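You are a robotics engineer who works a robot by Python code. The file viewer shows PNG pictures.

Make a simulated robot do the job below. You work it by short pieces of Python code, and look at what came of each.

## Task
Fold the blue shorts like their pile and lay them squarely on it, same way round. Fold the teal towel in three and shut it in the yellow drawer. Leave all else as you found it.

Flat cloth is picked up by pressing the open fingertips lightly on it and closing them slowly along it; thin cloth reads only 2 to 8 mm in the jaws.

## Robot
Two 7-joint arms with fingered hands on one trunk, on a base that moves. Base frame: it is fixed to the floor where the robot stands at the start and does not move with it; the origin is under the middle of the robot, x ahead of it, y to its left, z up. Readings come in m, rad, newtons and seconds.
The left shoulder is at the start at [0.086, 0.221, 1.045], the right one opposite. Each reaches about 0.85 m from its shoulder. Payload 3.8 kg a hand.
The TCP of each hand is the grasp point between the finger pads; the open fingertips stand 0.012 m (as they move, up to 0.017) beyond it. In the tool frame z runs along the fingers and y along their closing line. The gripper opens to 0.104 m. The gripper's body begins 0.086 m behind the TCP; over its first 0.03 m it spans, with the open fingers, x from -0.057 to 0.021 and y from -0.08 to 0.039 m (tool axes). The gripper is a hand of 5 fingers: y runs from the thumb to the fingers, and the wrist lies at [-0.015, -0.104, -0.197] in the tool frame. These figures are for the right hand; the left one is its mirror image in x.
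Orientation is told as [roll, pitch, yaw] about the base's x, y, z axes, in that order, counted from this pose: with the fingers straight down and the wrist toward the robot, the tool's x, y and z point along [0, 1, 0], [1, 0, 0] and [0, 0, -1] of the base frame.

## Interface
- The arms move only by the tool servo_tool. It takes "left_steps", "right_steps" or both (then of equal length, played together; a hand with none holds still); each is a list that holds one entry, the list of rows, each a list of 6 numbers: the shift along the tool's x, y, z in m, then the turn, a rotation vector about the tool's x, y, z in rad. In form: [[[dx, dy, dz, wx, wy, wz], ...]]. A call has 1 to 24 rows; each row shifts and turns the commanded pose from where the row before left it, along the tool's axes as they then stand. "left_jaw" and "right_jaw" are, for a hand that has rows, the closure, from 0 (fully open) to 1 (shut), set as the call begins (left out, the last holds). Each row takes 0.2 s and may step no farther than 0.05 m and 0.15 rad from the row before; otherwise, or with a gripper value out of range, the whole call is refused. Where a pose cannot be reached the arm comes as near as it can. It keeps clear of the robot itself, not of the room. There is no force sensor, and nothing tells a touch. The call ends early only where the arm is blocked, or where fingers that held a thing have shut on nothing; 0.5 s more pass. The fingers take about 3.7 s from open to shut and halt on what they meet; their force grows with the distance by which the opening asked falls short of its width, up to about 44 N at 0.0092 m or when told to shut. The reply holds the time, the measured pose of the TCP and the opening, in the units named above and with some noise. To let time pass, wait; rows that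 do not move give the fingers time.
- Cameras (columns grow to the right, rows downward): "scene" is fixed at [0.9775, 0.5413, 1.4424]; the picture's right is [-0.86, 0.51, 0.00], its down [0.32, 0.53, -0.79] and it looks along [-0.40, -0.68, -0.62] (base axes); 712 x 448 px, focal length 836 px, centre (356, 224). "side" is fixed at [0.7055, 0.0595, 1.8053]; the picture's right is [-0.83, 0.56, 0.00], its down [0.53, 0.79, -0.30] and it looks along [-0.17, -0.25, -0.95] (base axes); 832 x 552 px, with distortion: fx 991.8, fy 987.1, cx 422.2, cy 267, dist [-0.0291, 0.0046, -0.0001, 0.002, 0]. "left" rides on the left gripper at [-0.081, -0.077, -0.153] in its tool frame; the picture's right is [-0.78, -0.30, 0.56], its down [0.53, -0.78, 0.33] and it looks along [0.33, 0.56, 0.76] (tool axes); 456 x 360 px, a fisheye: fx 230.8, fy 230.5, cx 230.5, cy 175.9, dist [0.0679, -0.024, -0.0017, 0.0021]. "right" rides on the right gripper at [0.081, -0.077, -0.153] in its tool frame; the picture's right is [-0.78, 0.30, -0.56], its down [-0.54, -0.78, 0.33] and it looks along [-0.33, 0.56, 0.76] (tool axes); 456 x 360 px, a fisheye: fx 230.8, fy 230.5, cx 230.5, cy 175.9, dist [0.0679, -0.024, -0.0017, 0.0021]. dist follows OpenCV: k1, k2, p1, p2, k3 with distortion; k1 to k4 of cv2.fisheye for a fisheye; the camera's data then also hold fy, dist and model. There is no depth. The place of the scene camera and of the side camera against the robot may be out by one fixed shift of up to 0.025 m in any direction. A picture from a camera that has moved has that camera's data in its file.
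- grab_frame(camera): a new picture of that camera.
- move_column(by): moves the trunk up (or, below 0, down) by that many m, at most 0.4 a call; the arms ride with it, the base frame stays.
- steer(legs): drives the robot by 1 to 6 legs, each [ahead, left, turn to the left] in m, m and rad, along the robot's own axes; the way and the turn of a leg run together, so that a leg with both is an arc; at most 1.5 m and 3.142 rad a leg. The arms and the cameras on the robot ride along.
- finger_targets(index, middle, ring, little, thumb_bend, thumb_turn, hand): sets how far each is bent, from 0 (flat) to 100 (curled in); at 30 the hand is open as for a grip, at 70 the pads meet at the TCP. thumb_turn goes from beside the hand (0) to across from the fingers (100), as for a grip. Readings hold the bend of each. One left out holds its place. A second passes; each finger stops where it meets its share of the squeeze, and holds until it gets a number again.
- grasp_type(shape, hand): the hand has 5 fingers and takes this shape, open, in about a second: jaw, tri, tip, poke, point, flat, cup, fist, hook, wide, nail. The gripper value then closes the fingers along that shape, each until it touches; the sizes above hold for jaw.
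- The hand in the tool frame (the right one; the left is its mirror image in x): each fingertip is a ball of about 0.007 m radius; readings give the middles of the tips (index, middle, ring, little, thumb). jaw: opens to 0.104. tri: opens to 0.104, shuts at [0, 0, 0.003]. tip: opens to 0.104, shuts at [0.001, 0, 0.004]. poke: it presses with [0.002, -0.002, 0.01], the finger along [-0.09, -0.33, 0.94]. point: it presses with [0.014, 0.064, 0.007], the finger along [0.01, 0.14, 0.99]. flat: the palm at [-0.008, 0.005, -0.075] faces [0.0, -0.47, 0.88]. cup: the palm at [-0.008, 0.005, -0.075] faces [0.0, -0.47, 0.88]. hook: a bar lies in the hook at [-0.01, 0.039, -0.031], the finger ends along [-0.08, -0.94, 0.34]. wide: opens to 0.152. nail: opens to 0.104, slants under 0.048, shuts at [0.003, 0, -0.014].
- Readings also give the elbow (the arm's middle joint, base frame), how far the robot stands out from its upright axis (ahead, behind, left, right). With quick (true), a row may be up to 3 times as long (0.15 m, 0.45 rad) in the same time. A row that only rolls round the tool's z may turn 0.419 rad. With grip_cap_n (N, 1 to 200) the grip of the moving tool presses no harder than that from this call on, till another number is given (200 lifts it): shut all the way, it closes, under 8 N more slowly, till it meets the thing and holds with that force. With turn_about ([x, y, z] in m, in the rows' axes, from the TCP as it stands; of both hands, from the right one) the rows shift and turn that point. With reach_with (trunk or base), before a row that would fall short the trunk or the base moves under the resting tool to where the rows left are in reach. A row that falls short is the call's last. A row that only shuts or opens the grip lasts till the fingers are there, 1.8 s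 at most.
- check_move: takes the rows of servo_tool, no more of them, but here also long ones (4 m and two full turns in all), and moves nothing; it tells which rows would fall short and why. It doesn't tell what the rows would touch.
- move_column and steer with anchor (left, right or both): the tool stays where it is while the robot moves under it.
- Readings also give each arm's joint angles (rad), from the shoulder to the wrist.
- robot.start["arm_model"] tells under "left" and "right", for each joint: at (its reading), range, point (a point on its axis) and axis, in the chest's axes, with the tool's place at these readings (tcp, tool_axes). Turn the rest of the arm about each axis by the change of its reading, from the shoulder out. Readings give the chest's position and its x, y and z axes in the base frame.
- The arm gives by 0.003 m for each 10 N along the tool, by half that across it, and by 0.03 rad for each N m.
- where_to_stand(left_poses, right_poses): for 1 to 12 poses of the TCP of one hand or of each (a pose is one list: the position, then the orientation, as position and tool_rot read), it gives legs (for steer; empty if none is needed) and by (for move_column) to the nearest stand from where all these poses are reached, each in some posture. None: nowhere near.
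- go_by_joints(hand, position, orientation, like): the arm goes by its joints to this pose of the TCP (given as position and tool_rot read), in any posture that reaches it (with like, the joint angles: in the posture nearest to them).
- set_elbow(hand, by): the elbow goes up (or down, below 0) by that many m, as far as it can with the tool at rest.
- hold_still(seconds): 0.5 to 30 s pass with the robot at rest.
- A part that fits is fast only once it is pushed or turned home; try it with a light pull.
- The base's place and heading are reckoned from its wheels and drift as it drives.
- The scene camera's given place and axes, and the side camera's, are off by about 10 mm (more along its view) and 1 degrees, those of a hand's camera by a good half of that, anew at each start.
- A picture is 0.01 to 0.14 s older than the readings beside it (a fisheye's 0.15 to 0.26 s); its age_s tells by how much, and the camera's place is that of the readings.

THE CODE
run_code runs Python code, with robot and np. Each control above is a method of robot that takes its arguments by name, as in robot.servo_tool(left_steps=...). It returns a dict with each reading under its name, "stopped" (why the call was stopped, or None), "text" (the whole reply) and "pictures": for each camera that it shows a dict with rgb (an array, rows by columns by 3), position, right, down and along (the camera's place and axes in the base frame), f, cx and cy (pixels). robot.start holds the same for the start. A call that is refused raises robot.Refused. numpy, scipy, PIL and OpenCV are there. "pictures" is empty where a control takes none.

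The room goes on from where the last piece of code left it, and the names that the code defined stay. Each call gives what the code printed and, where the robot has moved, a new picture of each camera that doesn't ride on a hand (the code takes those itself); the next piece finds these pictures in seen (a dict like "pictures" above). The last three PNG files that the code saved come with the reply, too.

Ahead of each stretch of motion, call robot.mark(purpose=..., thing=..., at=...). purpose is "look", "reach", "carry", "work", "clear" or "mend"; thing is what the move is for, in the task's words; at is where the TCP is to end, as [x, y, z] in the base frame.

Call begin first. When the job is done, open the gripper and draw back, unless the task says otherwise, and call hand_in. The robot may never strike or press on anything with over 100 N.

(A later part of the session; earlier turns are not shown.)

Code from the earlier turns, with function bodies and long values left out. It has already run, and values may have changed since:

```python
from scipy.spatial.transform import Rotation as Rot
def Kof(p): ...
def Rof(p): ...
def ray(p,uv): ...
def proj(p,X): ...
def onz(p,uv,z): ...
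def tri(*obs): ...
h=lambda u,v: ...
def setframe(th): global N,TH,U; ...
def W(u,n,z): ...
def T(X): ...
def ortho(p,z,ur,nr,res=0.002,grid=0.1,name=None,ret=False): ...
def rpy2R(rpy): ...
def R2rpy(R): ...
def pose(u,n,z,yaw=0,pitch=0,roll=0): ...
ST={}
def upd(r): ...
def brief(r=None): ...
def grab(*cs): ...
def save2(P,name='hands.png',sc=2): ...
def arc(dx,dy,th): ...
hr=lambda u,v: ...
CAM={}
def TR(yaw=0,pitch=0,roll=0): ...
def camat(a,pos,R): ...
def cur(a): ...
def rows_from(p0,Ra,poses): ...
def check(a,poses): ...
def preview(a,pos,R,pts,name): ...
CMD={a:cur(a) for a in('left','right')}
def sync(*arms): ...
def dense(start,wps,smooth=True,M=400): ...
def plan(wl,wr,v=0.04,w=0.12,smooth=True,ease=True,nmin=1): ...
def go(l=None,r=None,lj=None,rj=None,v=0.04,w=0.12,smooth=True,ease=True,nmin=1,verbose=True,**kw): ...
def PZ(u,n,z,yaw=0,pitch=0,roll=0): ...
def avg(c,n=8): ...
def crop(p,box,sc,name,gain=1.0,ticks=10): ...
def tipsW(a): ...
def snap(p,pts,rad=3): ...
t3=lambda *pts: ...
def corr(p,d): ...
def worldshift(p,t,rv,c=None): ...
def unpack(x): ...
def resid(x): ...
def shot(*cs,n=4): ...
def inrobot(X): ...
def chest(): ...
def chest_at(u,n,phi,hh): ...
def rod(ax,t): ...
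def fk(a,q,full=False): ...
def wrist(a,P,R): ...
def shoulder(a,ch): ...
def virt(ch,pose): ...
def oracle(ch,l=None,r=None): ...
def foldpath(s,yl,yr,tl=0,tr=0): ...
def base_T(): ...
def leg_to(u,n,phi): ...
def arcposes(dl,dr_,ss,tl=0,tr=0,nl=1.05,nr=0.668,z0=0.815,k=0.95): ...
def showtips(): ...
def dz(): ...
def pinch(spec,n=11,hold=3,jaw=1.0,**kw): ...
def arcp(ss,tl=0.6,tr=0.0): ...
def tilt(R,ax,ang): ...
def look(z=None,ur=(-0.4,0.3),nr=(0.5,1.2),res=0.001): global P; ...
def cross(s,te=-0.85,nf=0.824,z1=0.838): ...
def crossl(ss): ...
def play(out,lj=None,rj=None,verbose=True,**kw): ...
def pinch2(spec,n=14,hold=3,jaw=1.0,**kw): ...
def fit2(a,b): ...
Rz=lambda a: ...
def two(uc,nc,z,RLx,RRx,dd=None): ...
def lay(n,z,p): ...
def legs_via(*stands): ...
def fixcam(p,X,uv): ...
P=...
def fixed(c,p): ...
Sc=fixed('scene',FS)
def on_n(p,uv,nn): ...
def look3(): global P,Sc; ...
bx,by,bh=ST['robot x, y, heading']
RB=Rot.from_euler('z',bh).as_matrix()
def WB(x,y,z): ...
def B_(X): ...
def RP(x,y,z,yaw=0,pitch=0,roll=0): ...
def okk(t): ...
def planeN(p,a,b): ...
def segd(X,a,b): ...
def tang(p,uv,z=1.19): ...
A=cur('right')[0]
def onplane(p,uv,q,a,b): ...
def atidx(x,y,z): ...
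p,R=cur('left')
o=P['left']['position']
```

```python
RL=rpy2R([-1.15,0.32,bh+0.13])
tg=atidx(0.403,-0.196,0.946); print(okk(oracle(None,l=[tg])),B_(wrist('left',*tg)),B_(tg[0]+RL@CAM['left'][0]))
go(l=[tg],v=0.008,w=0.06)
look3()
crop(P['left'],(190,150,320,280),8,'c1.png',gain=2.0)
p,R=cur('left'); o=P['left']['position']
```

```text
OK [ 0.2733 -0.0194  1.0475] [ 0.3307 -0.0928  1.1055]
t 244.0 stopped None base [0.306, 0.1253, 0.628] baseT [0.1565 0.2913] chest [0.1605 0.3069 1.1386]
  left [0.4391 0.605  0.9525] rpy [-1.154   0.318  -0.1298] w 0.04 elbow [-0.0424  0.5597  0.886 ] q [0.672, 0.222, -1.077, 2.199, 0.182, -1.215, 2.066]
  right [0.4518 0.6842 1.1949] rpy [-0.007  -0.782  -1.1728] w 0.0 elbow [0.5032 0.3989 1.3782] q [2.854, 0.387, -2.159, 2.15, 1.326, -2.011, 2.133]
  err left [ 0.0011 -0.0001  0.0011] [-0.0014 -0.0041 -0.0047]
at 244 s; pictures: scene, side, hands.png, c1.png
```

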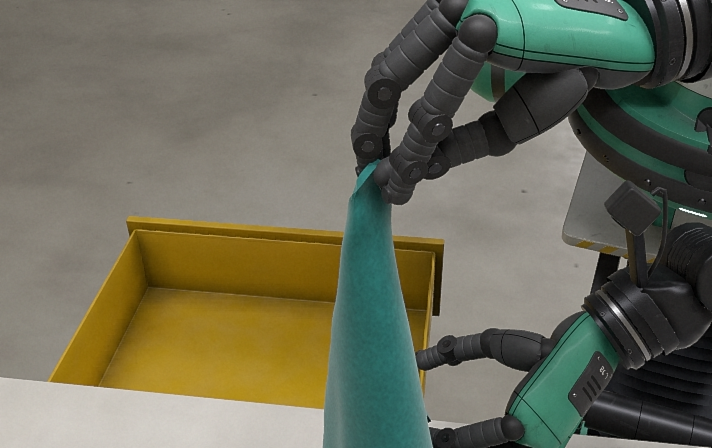

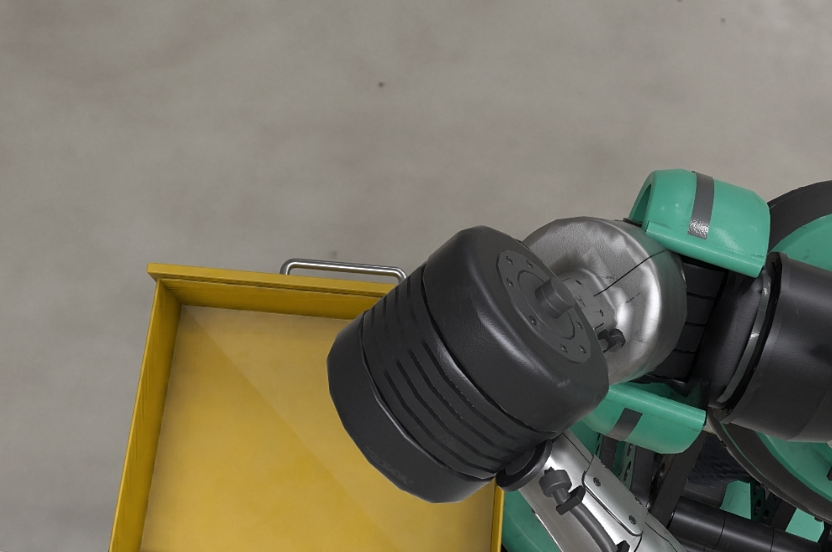

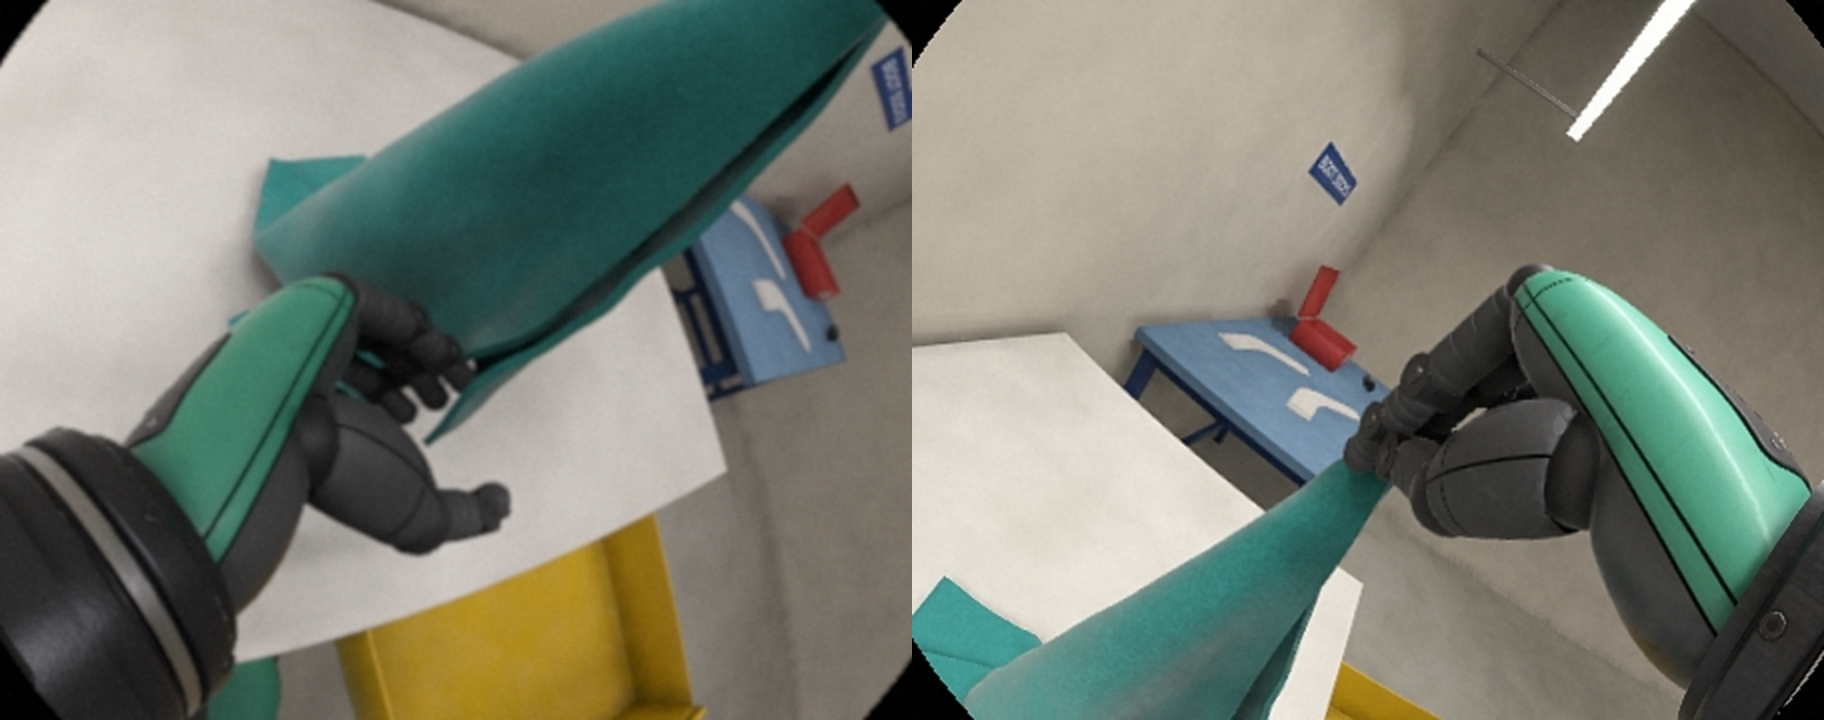

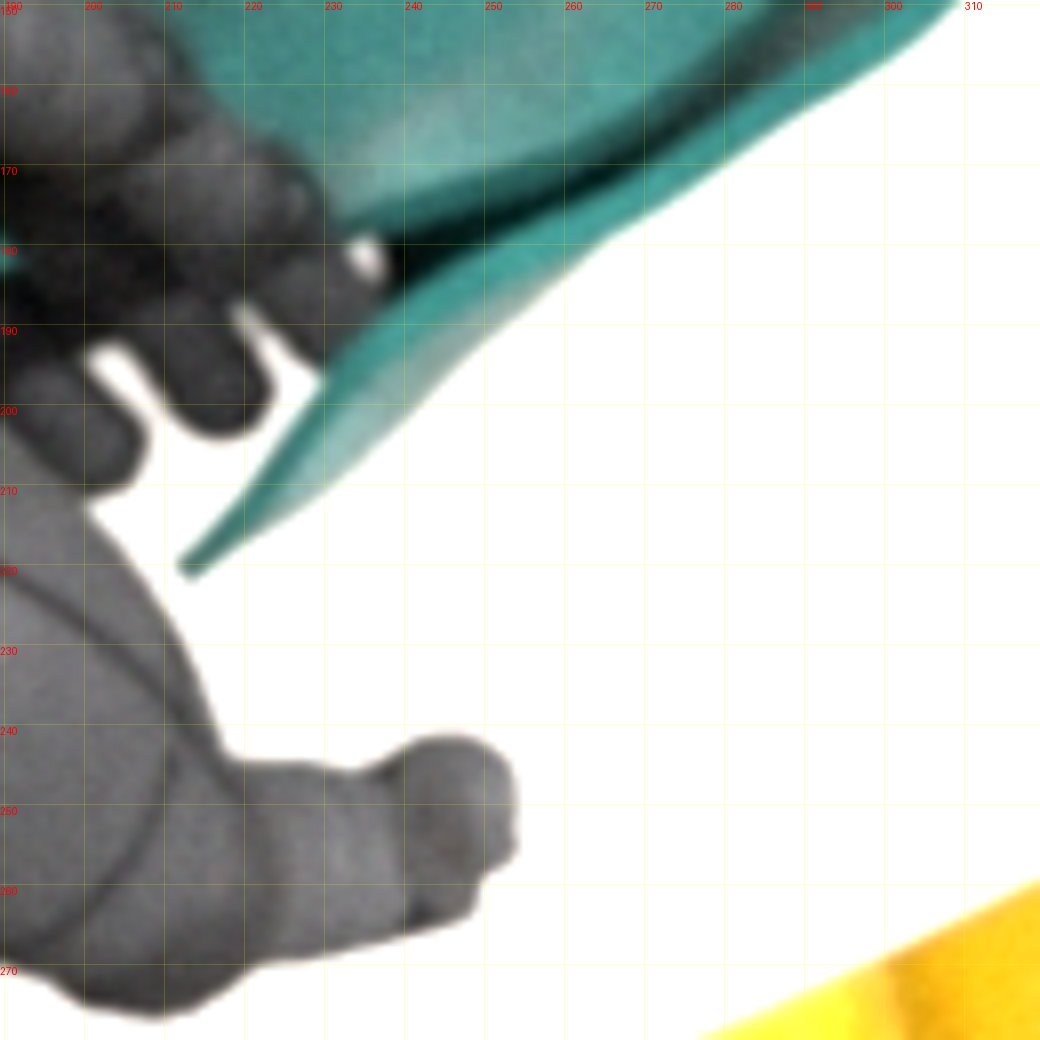

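```python
d=ray(P['left'],(213,221))[0]
for t in np.arange(0.175,0.225,0.01):
    X=o+d*t; print(round(t,3),B_(X),((X-p)@R).round(3),round(np.linalg.norm(X-A),3))
p0,R0=CMD['left']
sh=0.021*R0[:,1]+0.003*R0[:,2]
play({'left':[(p0+sh*min(i/9,1)+R0[:,2]*0.0002*i,R0) for i in range(1,13)]},lj=1.0)
look3()
crop(P['left'],(190,150,320,280),8,'c1.png',gain=2.0)
print(ST['left_fingertips'])
```

```text
0.175 [ 0.3677 -0.1701  0.9604] [ 0.004 -0.006 -0.026] 0.251
0.185 [ 0.3699 -0.1749  0.9519] [ 0.009 -0.002 -0.018] 0.258
0.195 [ 0.372  -0.1797  0.9434] [ 0.014  0.002 -0.01 ] 0.265
0.205 [ 0.3742 -0.1845  0.9349] [ 0.019  0.006 -0.003] 0.272
0.215 [ 0.3763 -0.1893  0.9264] [0.024 0.01  0.005] 0.28
0.225 [ 0.3785 -0.1941  0.9179] [0.029 0.014 0.013] 0.287
t 246.7 stopped None base [0.306, 0.1253, 0.628] baseT [0.1565 0.2913] chest [0.1605 0.3069 1.1386]
  left [0.446  0.6232 0.9436] rpy [-1.154   0.316  -0.1298] w 0.0 elbow [-0.0415  0.563   0.888 ] q [0.682, 0.22, -1.056, 2.135, 0.211, -1.161, 2.039]
  right [0.4518 0.6842 1.195 ] rpy [-0.007  -0.782  -1.1728] w 0.0 elbow [0.5032 0.3989 1.3782] q [2.854, 0.387, -2.159, 2.15, 1.326, -2.011, 2.133]
  err left [ 0.0007 -0.0003  0.0009] [-1.2062 -0.165   0.8424]
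[[-0.0072, 0.0032, 0.0041], [0.0109, 0.0034, 0.0047], [0.0289, 0.0005, 0.0], [0.0424, 0.0016, -0.0117], [-0.0002, -0.005, 0.0019]]
at 247 s; pictures: scene, side, hands.png, c1.png
```

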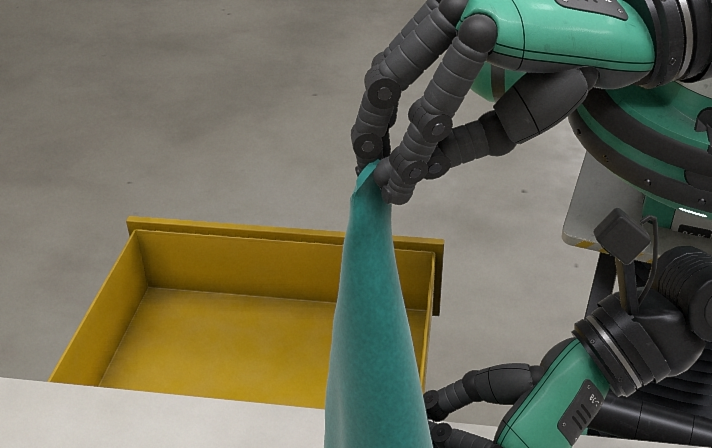

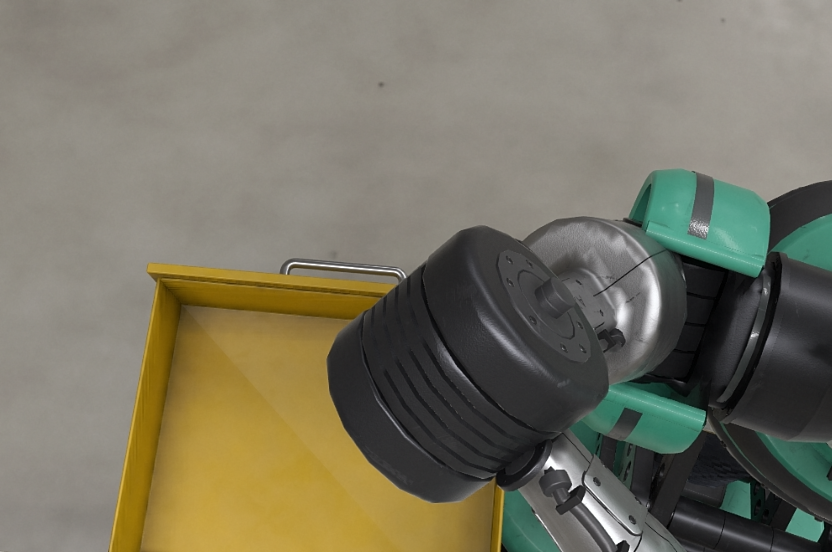

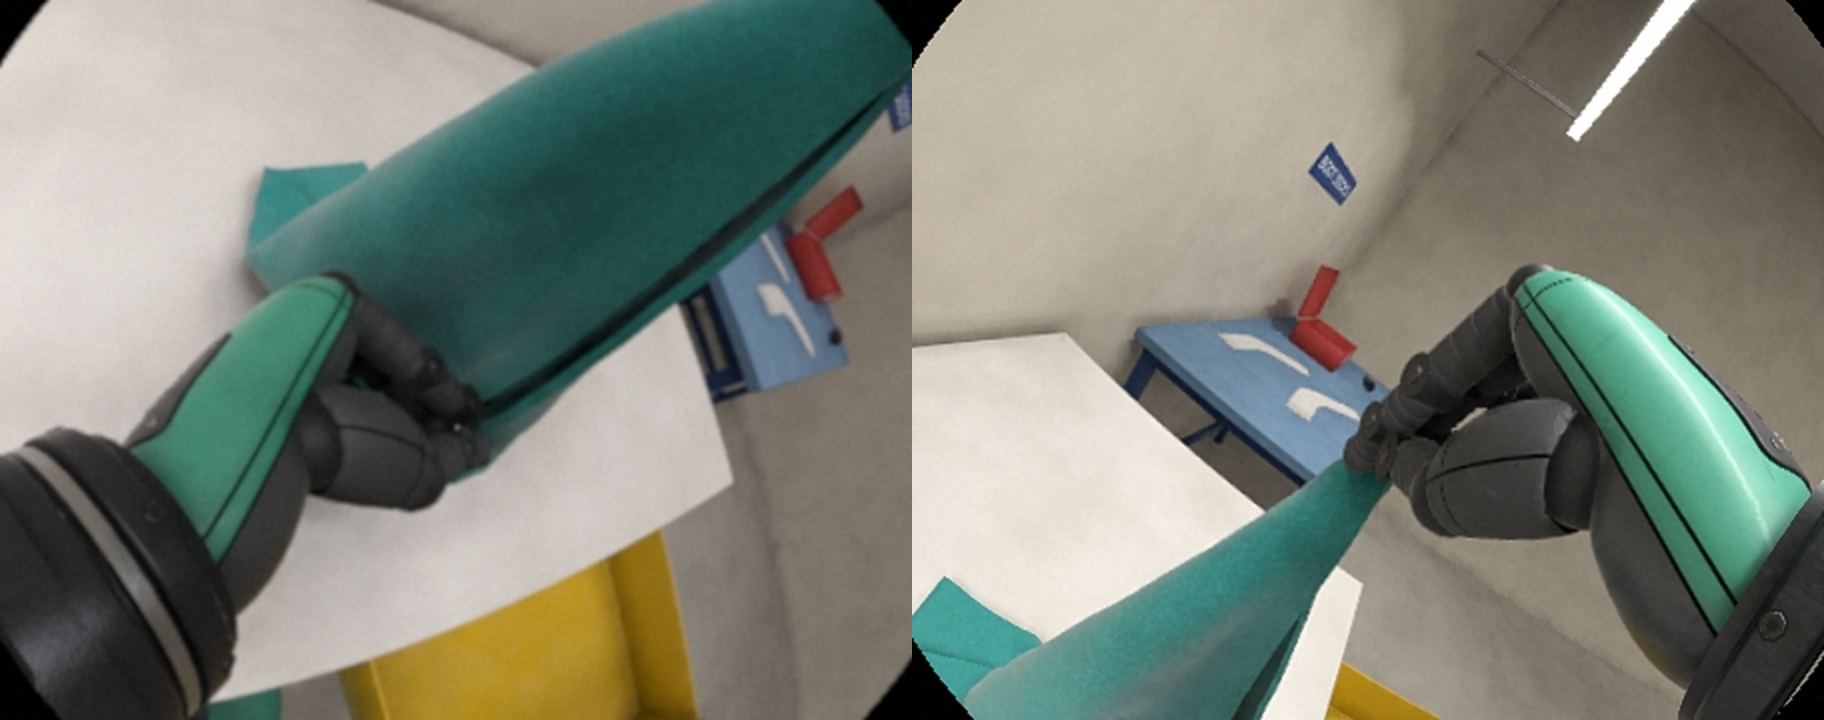

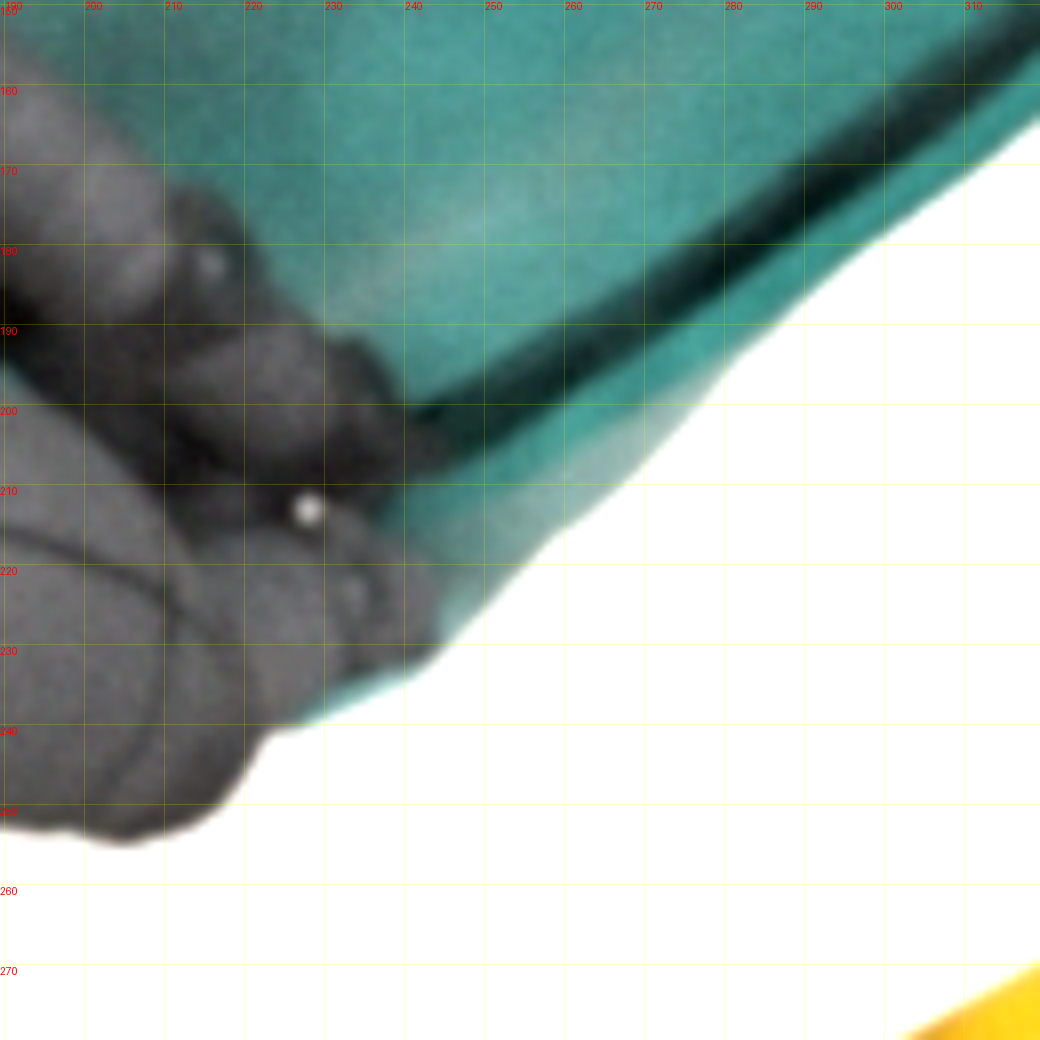

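```python
R0=np.array([[0,1,0],[1,0,0],[0,0,-1.]])
for a in('left','right'): print(a,Rot.from_matrix(cur(a)[1]@CMD[a][1].T).as_rotvec(),B_(cur(a)[0]))
print(np.linalg.norm(cur('left')[0]-cur('right')[0]))
import types
names=set()
for k,f in list(globals().items()):
    if isinstance(f,types.FunctionType) and f.__globals__ is globals():
        names|={n for n in f.__code__.co_names if n in globals() and not callable(globals()[n]) and not isinstance(globals()[n],types.ModuleType)}
print(names)
```

```text
left [-0.     -0.0055 -0.0047] [ 0.394  -0.1969  0.9436]
right [-0.0053 -0.0005 -0.0039] [ 0.4545 -0.1871  1.195 ]
0.2587503816422307
{'N', 'R0', 'YL', 'V', 'OB', 'VIEWS', 'P', 'U', 'cams', 'RLh', 'du', 'D', 'TIPOBS', 'RL0', 'YR', 'RR0', 'RRh', 'ZT', 'CAM', 'P1', 'UC', 'A', 'PTS', 'uc', 'r_', 'RB', 'bh', 'io', 'RL', 'robot', 'x', 'EDG', 'Sc', 'TH', 'CMD', 'AMn', 'ST'}
at 247 s; pictures: none, as the robot has not moved
```

```python
def clear2(L,Rr):
    cl=L[0]+L[1]@CAM['left'][0]; cr=Rr[0]+Rr[1]@CAM['right'][0]; wl=wrist('left',*L); wr=wrist('right',*Rr)
    return [round(float(v),3) for v in(np.linalg.norm(cl-cr),segd(cl,Rr[0],wr),segd(cr,L[0],wl),np.linalg.norm(wl-wr),np.linalg.norm(L[0]-Rr[0]))]
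Rs=[(0.49,-0.18,1.27,-0.72,-0.75,0.06),(0.54,-0.165,1.35,-0.45,-0.72,0.18),(0.59,-0.14,1.38,-0.3,-0.7,0.27),(0.63,-0.124,1.38,-0.2,-0.7,0.3)]
dirs=[(-0.36,0.2,-0.91),(-0.25,0.62,-0.74),(-0.1,0.92,-0.38),(0,1,0)]
Lo=[(0.1,0.25,-0.95),(0.05,0.0,-0.6),(0.0,-0.4,-0.3),(0,-0.7,-0.05)]
Rw=[RP(*q) for q in Rs]
Lw=[RP(*(np.array(q[:3])+0.25*np.array(dd)/np.linalg.norm(dd)),*lo) for q,dd,lo in zip(Rs,dirs,Lo)]
pl=plan(Lw,Rw,v=0.03,w=0.1)
print(len(pl['left']))
for a_,b_ in zip(pl['left'],pl['right']): print(clear2(a_,b_),B_(a_[0]))
print(okk(oracle(None,l=pl['left'][:24],r=pl['right'][:24])))
```

```text
22
[0.183, 0.133, 0.24, 0.219, 0.258] [ 0.3929 -0.1884  0.9557]
[0.172, 0.128, 0.23, 0.21, 0.256] [ 0.3915 -0.1722  0.981 ]
[0.16, 0.124, 0.219, 0.204, 0.254] [ 0.3921 -0.1557  1.0054]
[0.147, 0.119, 0.209, 0.2, 0.252] [ 0.3957 -0.1396  1.0284]
[0.135, 0.116, 0.198, 0.198, 0.249] [ 0.4029 -0.1244  1.0499]
[0.125, 0.116, 0.191, 0.2, 0.247] [ 0.4126 -0.1076  1.07  ]
[0.117, 0.119, 0.187, 0.207, 0.247] [ 0.4238 -0.0892  1.0889]
[0.11, 0.126, 0.185, 0.217, 0.248] [ 0.4362 -0.0697  1.1072]
[0.106, 0.135, 0.185, 0.229, 0.249] [ 0.4492 -0.0499  1.1252]
[0.103, 0.144, 0.187, 0.242, 0.25] [ 0.4625 -0.0305  1.1432]
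[0.101, 0.153, 0.189, 0.254, 0.25] [ 0.4756 -0.012   1.1618]
[0.102, 0.161, 0.192, 0.263, 0.249] [0.4887 0.0055 1.1809]
[0.105, 0.169, 0.196, 0.272, 0.249] [0.5027 0.0229 1.1998]
[0.109, 0.177, 0.2, 0.282, 0.25] [0.5172 0.0399 1.2187]
[0.113, 0.185, 0.205, 0.291, 0.25] [0.5319 0.0562 1.238 ]
[0.118, 0.193, 0.209, 0.3, 0.25] [0.5465 0.0715 1.2577]
[0.122, 0.2, 0.212, 0.308, 0.25] [0.5605 0.0856 1.2781]
[0.122, 0.203, 0.213, 0.311, 0.25] [0.5743 0.0979 1.2993]
[0.12, 0.203, 0.211, 0.311, 0.249] [0.5895 0.108  1.3215]
[0.117, 0.202, 0.208, 0.31, 0.249] [0.6055 0.1163 1.3444]
[0.114, 0.2, 0.206, 0.308, 0.249] [0.6219 0.123  1.368 ]
[0.113, 0.199, 0.205, 0.307, 0.25] [0.63  0.126 1.38 ]
OK
at 247 s; pictures: scene, side
```

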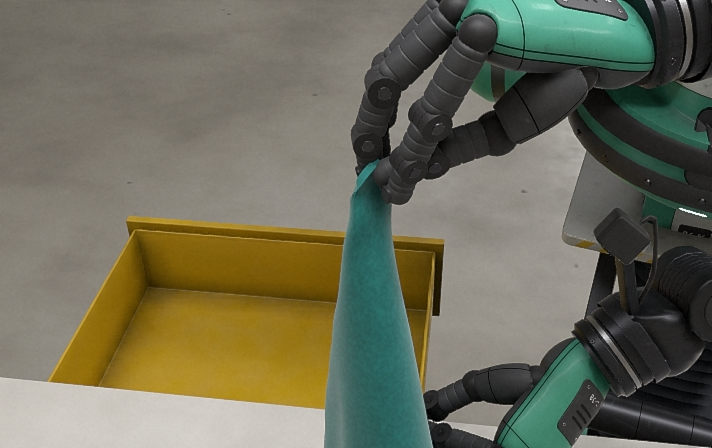

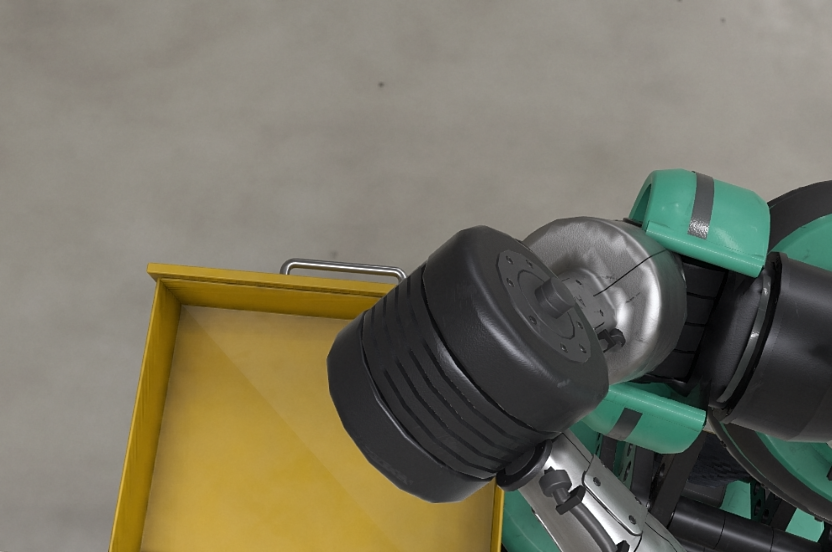

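```python
robot.mark(purpose='work',thing='teal towel, spread it by its short edge',at=[float(v) for v in Lw[-1][0]])
play(pl)
print(ST['left_fingertips'],ST['right_fingertips'])
P=shot(n=1); save2(P)
```

```text
t 251.6 stopped None base [0.306, 0.1253, 0.628] baseT [0.1565 0.2913] chest [0.1603 0.3071 1.1387]
  left [0.1931 0.9317 1.3804] rpy [-0.049  -0.7    -0.2538] w 0.0 elbow [-0.0798  0.682   1.206 ] q [1.922, 0.44, -0.768, 1.473, 0.63, -1.489, 0.653]
  right [0.4335 0.8695 1.3805] rpy [ 0.299  -0.698  -0.4488] w 0.0 elbow [0.5848 0.4272 1.297 ] q [2.463, 0.675, -1.585, 1.518, 1.093, -1.115, 1.168]
  err left [ 0.0004 -0.001   0.0004] [0.0006 0.0004 0.0006]
  err right [-0.0013 -0.0004  0.0005] [-0.0015  0.0015  0.0044]
[[-0.0072, 0.0032, 0.0041], [0.0109, 0.0026, 0.0037], [0.0289, 0.0005, 0.0], [0.0424, 0.0016, -0.0117], [-0.0002, -0.005, 0.0019]] [[0.0054, -0.002, 0.0022], [-0.0125, 0.0049, 0.0058], [-0.0271, -0.0005, 0.0009], [-0.0425, 0.0022, -0.0132], [-0.0032, 0.0034, 0.0001]]
at 252 s; pictures: scene, side, hands.png
```

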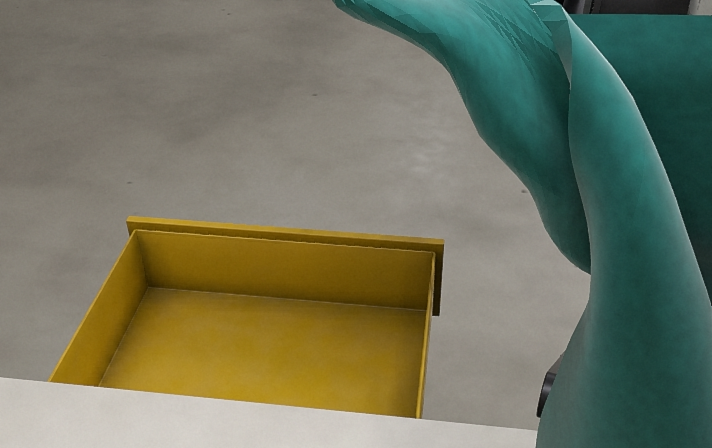

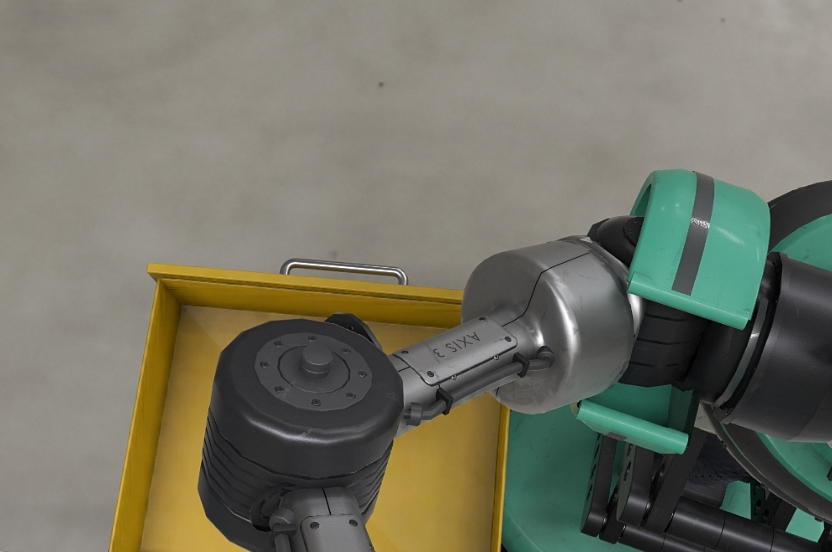

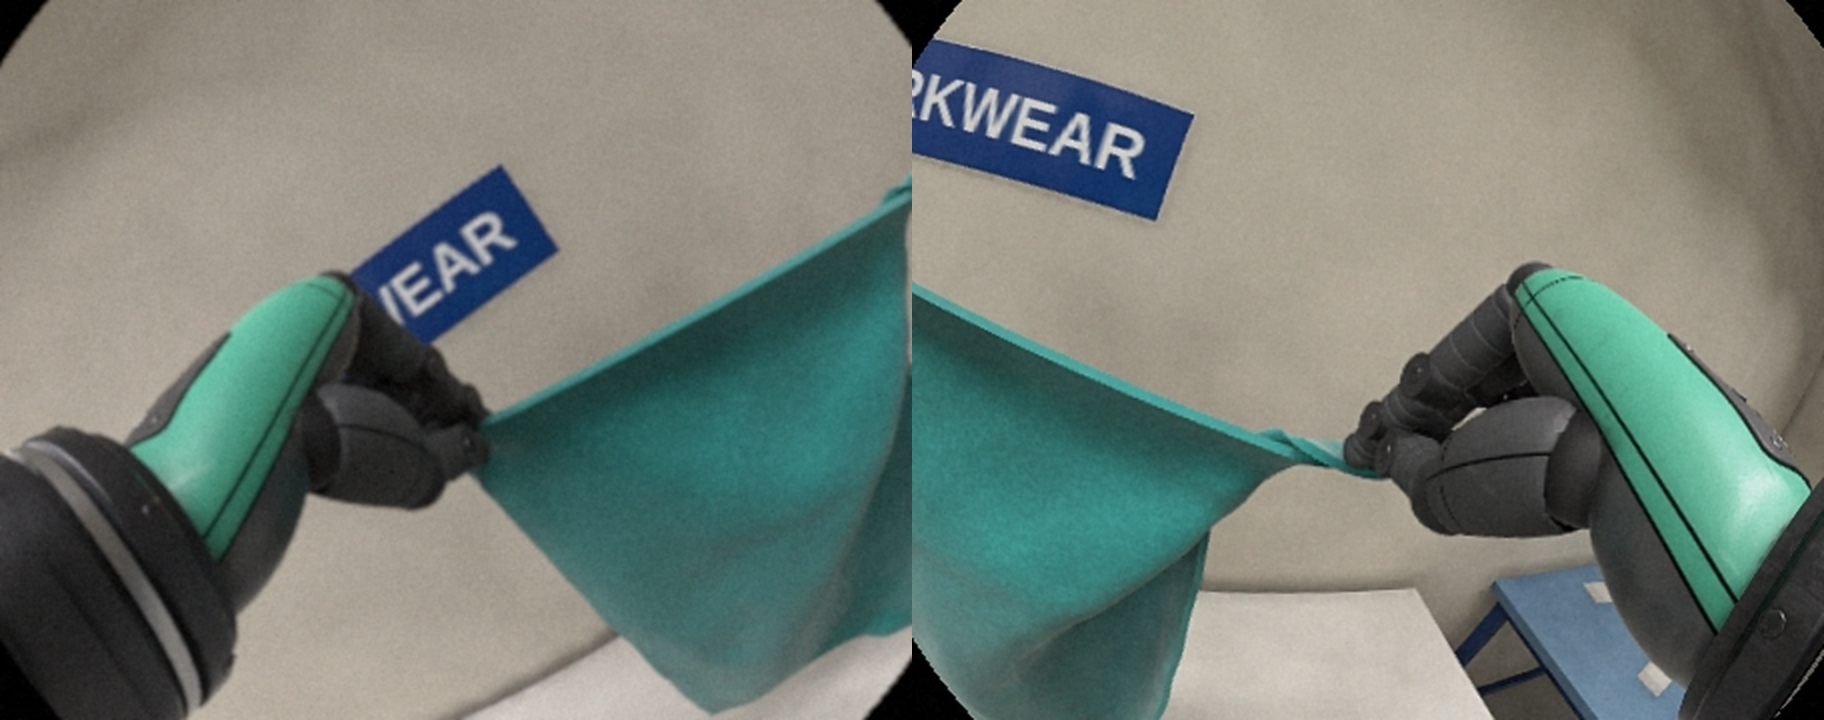

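```python
look3()
crop(P['right'],(120,190,260,290),9,'c1.png',gain=1.6)
crop(Sc,(330,0,712,300),3,'c2.png',gain=1.3,ticks=0)
```

```text
at 258 s; pictures: hands.png, c1.png, c2.png
```

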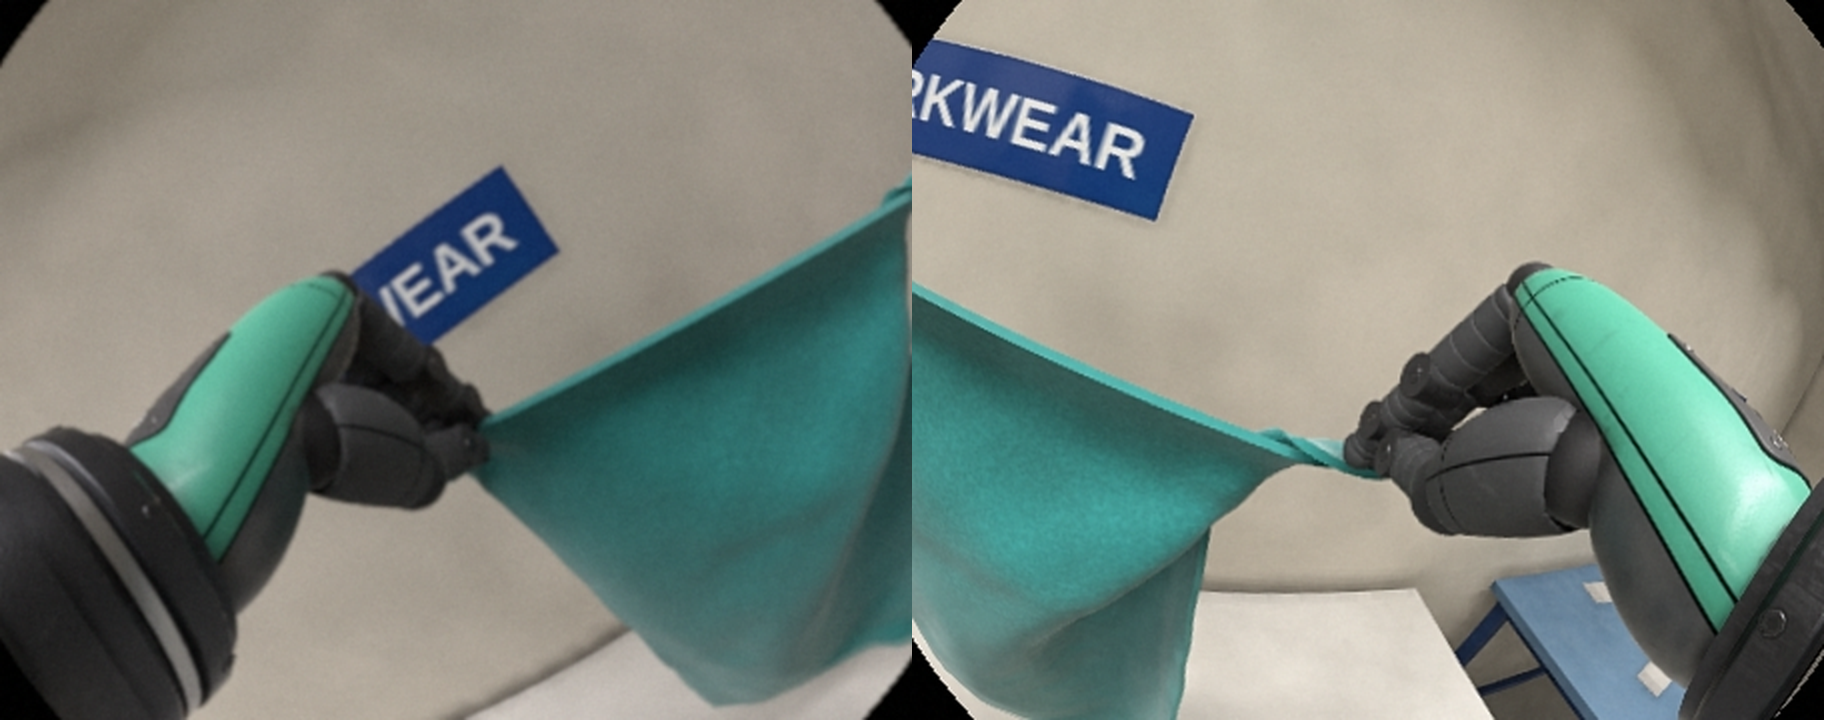

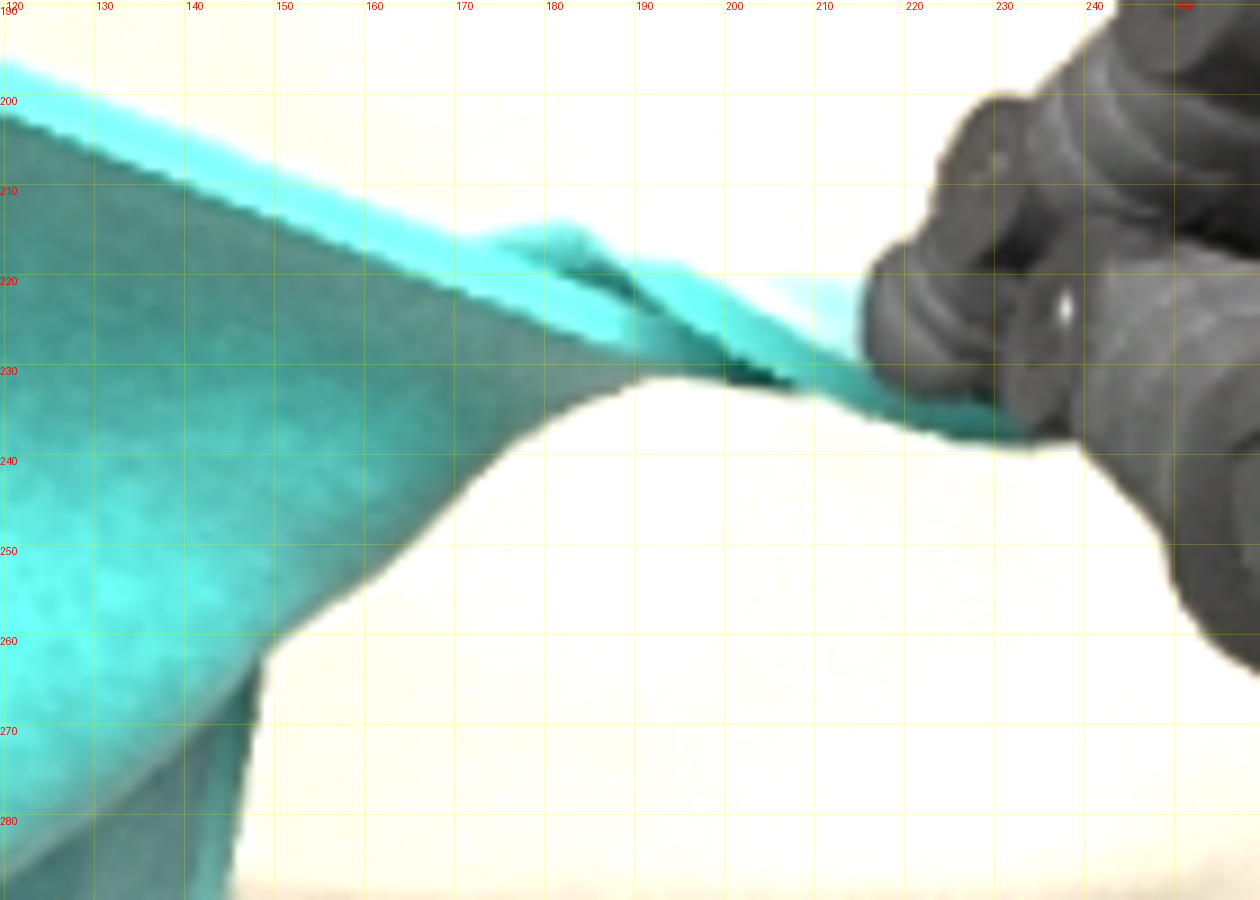

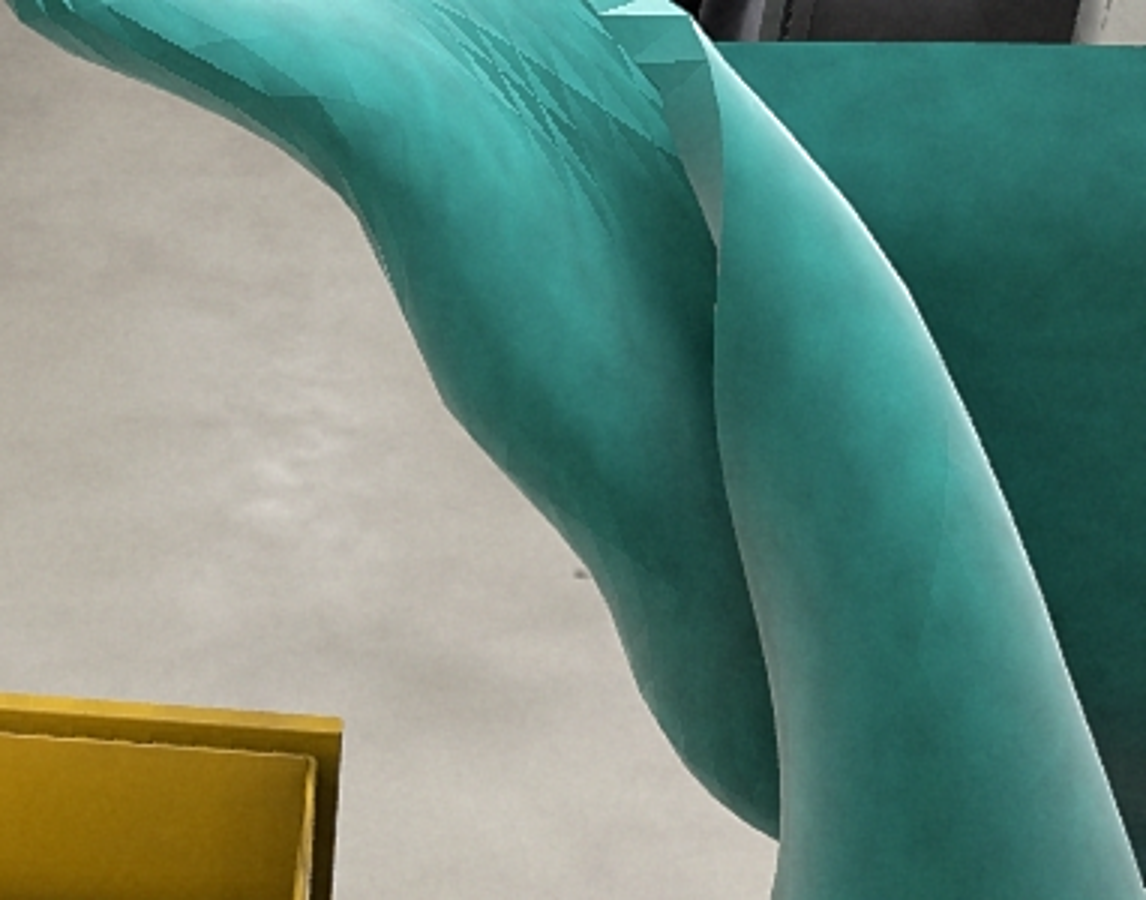

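```python
ft=np.array([0.015,0.104,0.197]); ft/=np.linalg.norm(ft)
def RS(f,spin):
    """right hand: wrist->TCP direction f (robot frame), palm down turned by spin about f"""
    f=np.array(f,float); f/=np.linalg.norm(f)
    yaw=np.arctan2(f[1],f[0]); el=np.arcsin(f[2])
    Ra=rpy2R([0,0,0]); f0=Ra@ft
    Ra=Rot.align_vectors([[f0[0],0,f0[2]]/np.hypot(f0[0],f0[2])],[f0])[0].as_matrix()@Ra; f0=Ra@ft
    Rb=Rot.from_euler('y',np.arcsin(f0[2])-el).as_matrix()@Ra
    Rb=Rot.from_euler('z',yaw).as_matrix()@Rb
    return RB@Rot.from_rotvec(f*spin).as_matrix()@Rb
fn=(cur('right')[1]@ft)@RB; print('f now',fn, [ (s,round(Rot.from_matrix(RS(fn,s)@cur('right')[1].T).magnitude(),2)) for s in(0,0.2,0.3,0.4,0.6)])
for f1 in[(0.93,0.25,-0.25),(0.8,0.55,-0.25),(0.85,0.3,-0.45)]:
    for sp in(1.9,2.4,2.9,3.4):
        ws=[]
        for k in np.linspace(0,1,9)[1:]:
            f=fn*(1-k)+np.array(f1)*k
            ws.append((WB(0.63+0.08*k,-0.124,1.38-0.045*k),RS(f,0.3+(sp-0.3)*k)))
        print(f1,sp,okk(oracle(None,r=ws)))
```

```text
f now [ 0.9321  0.1463 -0.3315] [(0, 0.27), (0.2, 0.07), (0.3, 0.03), (0.4, 0.13), (0.6, 0.33)]
(0.93, 0.25, -0.25) 1.9 OK
(0.93, 0.25, -0.25) 2.4 OK
(0.93, 0.25, -0.25) 2.9 OK
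(0.93, 0.25, -0.25) 3.4 OK
(0.8, 0.55, -0.25) 1.9 OK
(0.8, 0.55, -0.25) 2.4 OK
(0.8, 0.55, -0.25) 2.9 OK
(0.8, 0.55, -0.25) 3.4 OK
(0.85, 0.3, -0.45) 1.9 OK
(0.85, 0.3, -0.45) 2.4 OK
(0.85, 0.3, -0.45) 2.9 OK
(0.85, 0.3, -0.45) 3.4 OK
at 258 s; pictures: scene, side
```

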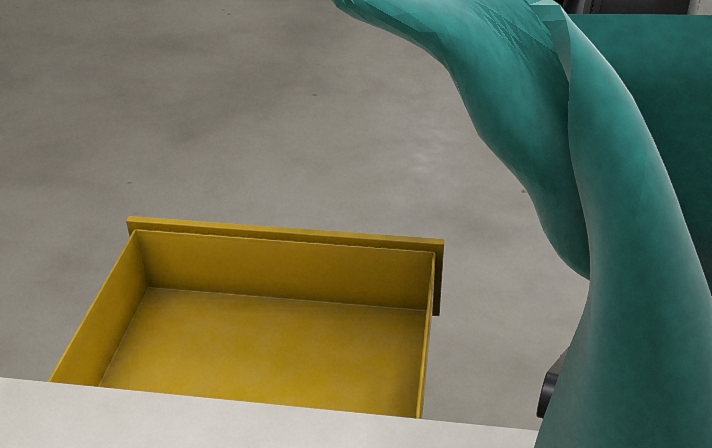

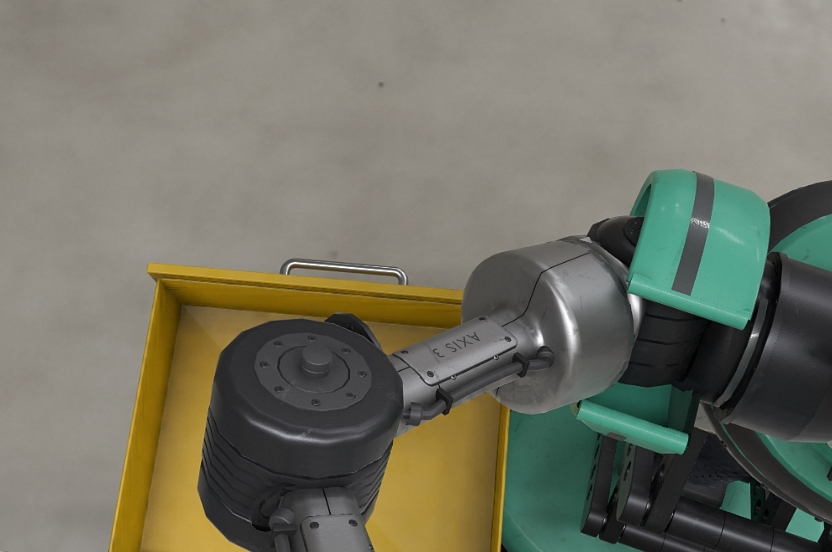

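```python
for sp,sp2,sp3 in[(2.9,2.9,2.9),(2.9,2.3,2.6),(2.9,1.7,2.3),(2.5,1.7,2.0),(2.9,1.3,1.8)]:
    Rw=[];Lw=[]
    for k in np.linspace(0,1,5)[1:]:
        f=fn*(1-k)+np.array((0.8,0.55,-0.25))*k
        Rw.append((WB(0.63+0.10*k,-0.124,1.38-0.05*k),RS(f,0.3+(sp-0.3)*k))); Lw.append(RP(0.63+0.10*k,0.128,1.38-0.05*k,0,-0.7-0.15*k,-0.05))
    for (x,z,f,s_,lp) in[(0.62,1.22,(0.7,0.55,-0.45),sp,-0.7),(0.50,1.11,(0.5,0.6,-0.62),(sp+sp2)/2,-0.4),(0.39,1.0,(0.15,0.6,-0.78),sp2,0.0),(0.45,0.96,(0.15,0.55,-0.82),(sp2+sp3)/2,0.15),(0.55,0.84,(0.2,0.45,-0.87),sp3,0.3)]:
        Rw.append((WB(x,-0.124,z),RS(f,s_))); Lw.append(RP(x,0.128,z,0,lp,-0.15))
    print(sp,sp2,sp3,okk(oracle(None,l=Lw,r=Rw)),[clear2(a_,b_)[:3] for a_,b_ in zip(Lw,Rw)][:2])
```

```text
2.9 2.9 2.9 left hand would fall short: row 7 (row 7: joint 4 at its end (1 is at the shoulder); short by 0.021 m and 0.052 rad; another posture of the arm reaches the last pose; with reach_with the robot looks f [[0.176, 0.216, 0.265], [0.249, 0.229, 0.334]]
2.9 2.3 2.6 left hand would fall short: row 7 (row 7: joint 4 at its end (1 is at the shoulder); short by 0.021 m and 0.052 rad; another posture of the arm reaches the last pose; with reach_with the robot looks f [[0.176, 0.216, 0.265], [0.249, 0.229, 0.334]]
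2.9 1.7 2.3 left hand would fall short: row 7 (row 7: joint 4 at its end (1 is at the shoulder); short by 0.021 m and 0.052 rad; another posture of the arm reaches the last pose; with reach_with the robot looks f [[0.176, 0.216, 0.265], [0.249, 0.229, 0.334]]
2.5 1.7 2.0 left hand would fall short: row 7 (row 7: joint 4 at its end (1 is at the shoulder); short by 0.019 m and 0.035 rad; another posture of the arm reaches the last pose; with reach_with the robot looks f [[0.168, 0.216, 0.258], [0.232, 0.229, 0.318]]
2.9 1.3 1.8 left hand would fall short: row 7 (row 7: joint 4 at its end (1 is at the shoulder); short by 0.021 m and 0.052 rad; another posture of the arm reaches the last pose; with reach_with the robot looks f [[0.176, 0.216, 0.265], [0.249, 0.229, 0.334]]
at 258 s; pictures: scene, side
```

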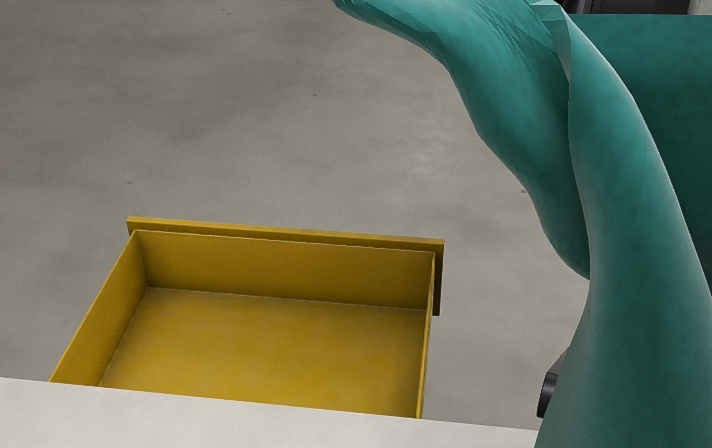

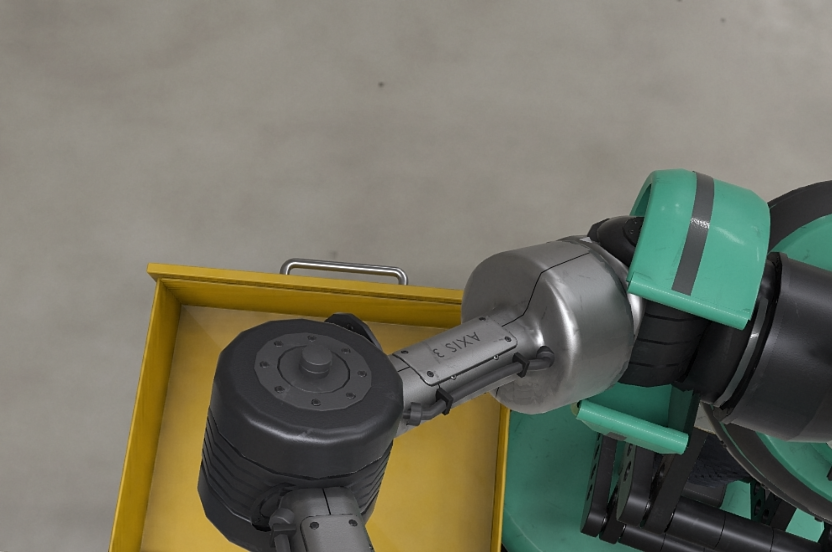

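```python
Rw=[];Lw=[]
F1=np.array((0.8,0.55,-0.25)); n_=22
for i in range(1,n_+1):
    k=i/n_; k=0.85*k+0.15*(3*k*k-2*k**3)
    f=fn*(1-k)+F1*k
    Rw.append((WB(0.63+0.10*k,-0.124+0.004*np.sin(np.pi*k),1.38-0.025*k),RS(f,0.27+(2.9-0.27)*k))); Lw.append(RP(0.63+0.10*k,0.126,1.38-0.025*k,0,-0.7-0.1*k,-0.05))
print(okk(oracle(None,l=Lw,r=Rw)),np.abs(np.linalg.norm(np.array(rows_from(*CMD['right'],Rw))[:,3:],axis=1)).max())
robot.mark(purpose='work',thing='teal towel, unwind its corner and take it over the table',at=[float(v) for v in Rw[-1][0]])
play({'left':Lw,'right':Rw})
print(ST['right_fingertips'])
P=shot(n=1); save2(P)
```

```text
OK 0.12379551585815463
t 262.3 stopped None base [0.306, 0.1253, 0.628] baseT [0.1565 0.2913] chest [0.1607 0.3075 1.1379]
  left [0.2183 1.0289 1.3555] rpy [-0.051  -0.803  -0.2568] w 0.0 elbow [-0.0513  0.6886  1.188 ] q [1.859, 0.347, -0.808, 1.197, 0.501, -1.141, 0.6]
  right [0.4614 0.9668 1.3541] rpy [ 2.33    1.276  -0.3108] w 0.0 elbow [0.573  0.495  1.2239] q [2.044, 0.557, -1.178, 1.021, 1.655, -1.051, 2.782]
  err left [ 0.0005 -0.0006  0.0005] [ 0.0012 -0.0028 -0.0037]
  err right [ 0.0016  0.     -0.0009] [-0.0046  0.0048  0.0012]
[[0.0059, -0.0029, 0.0016], [-0.0132, 0.006, 0.0057], [-0.0271, -0.0005, 0.0009], [-0.0425, 0.0022, -0.0132], [-0.0027, 0.0049, -0.0014]]
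at 263 s; pictures: scene, side, hands.png
```

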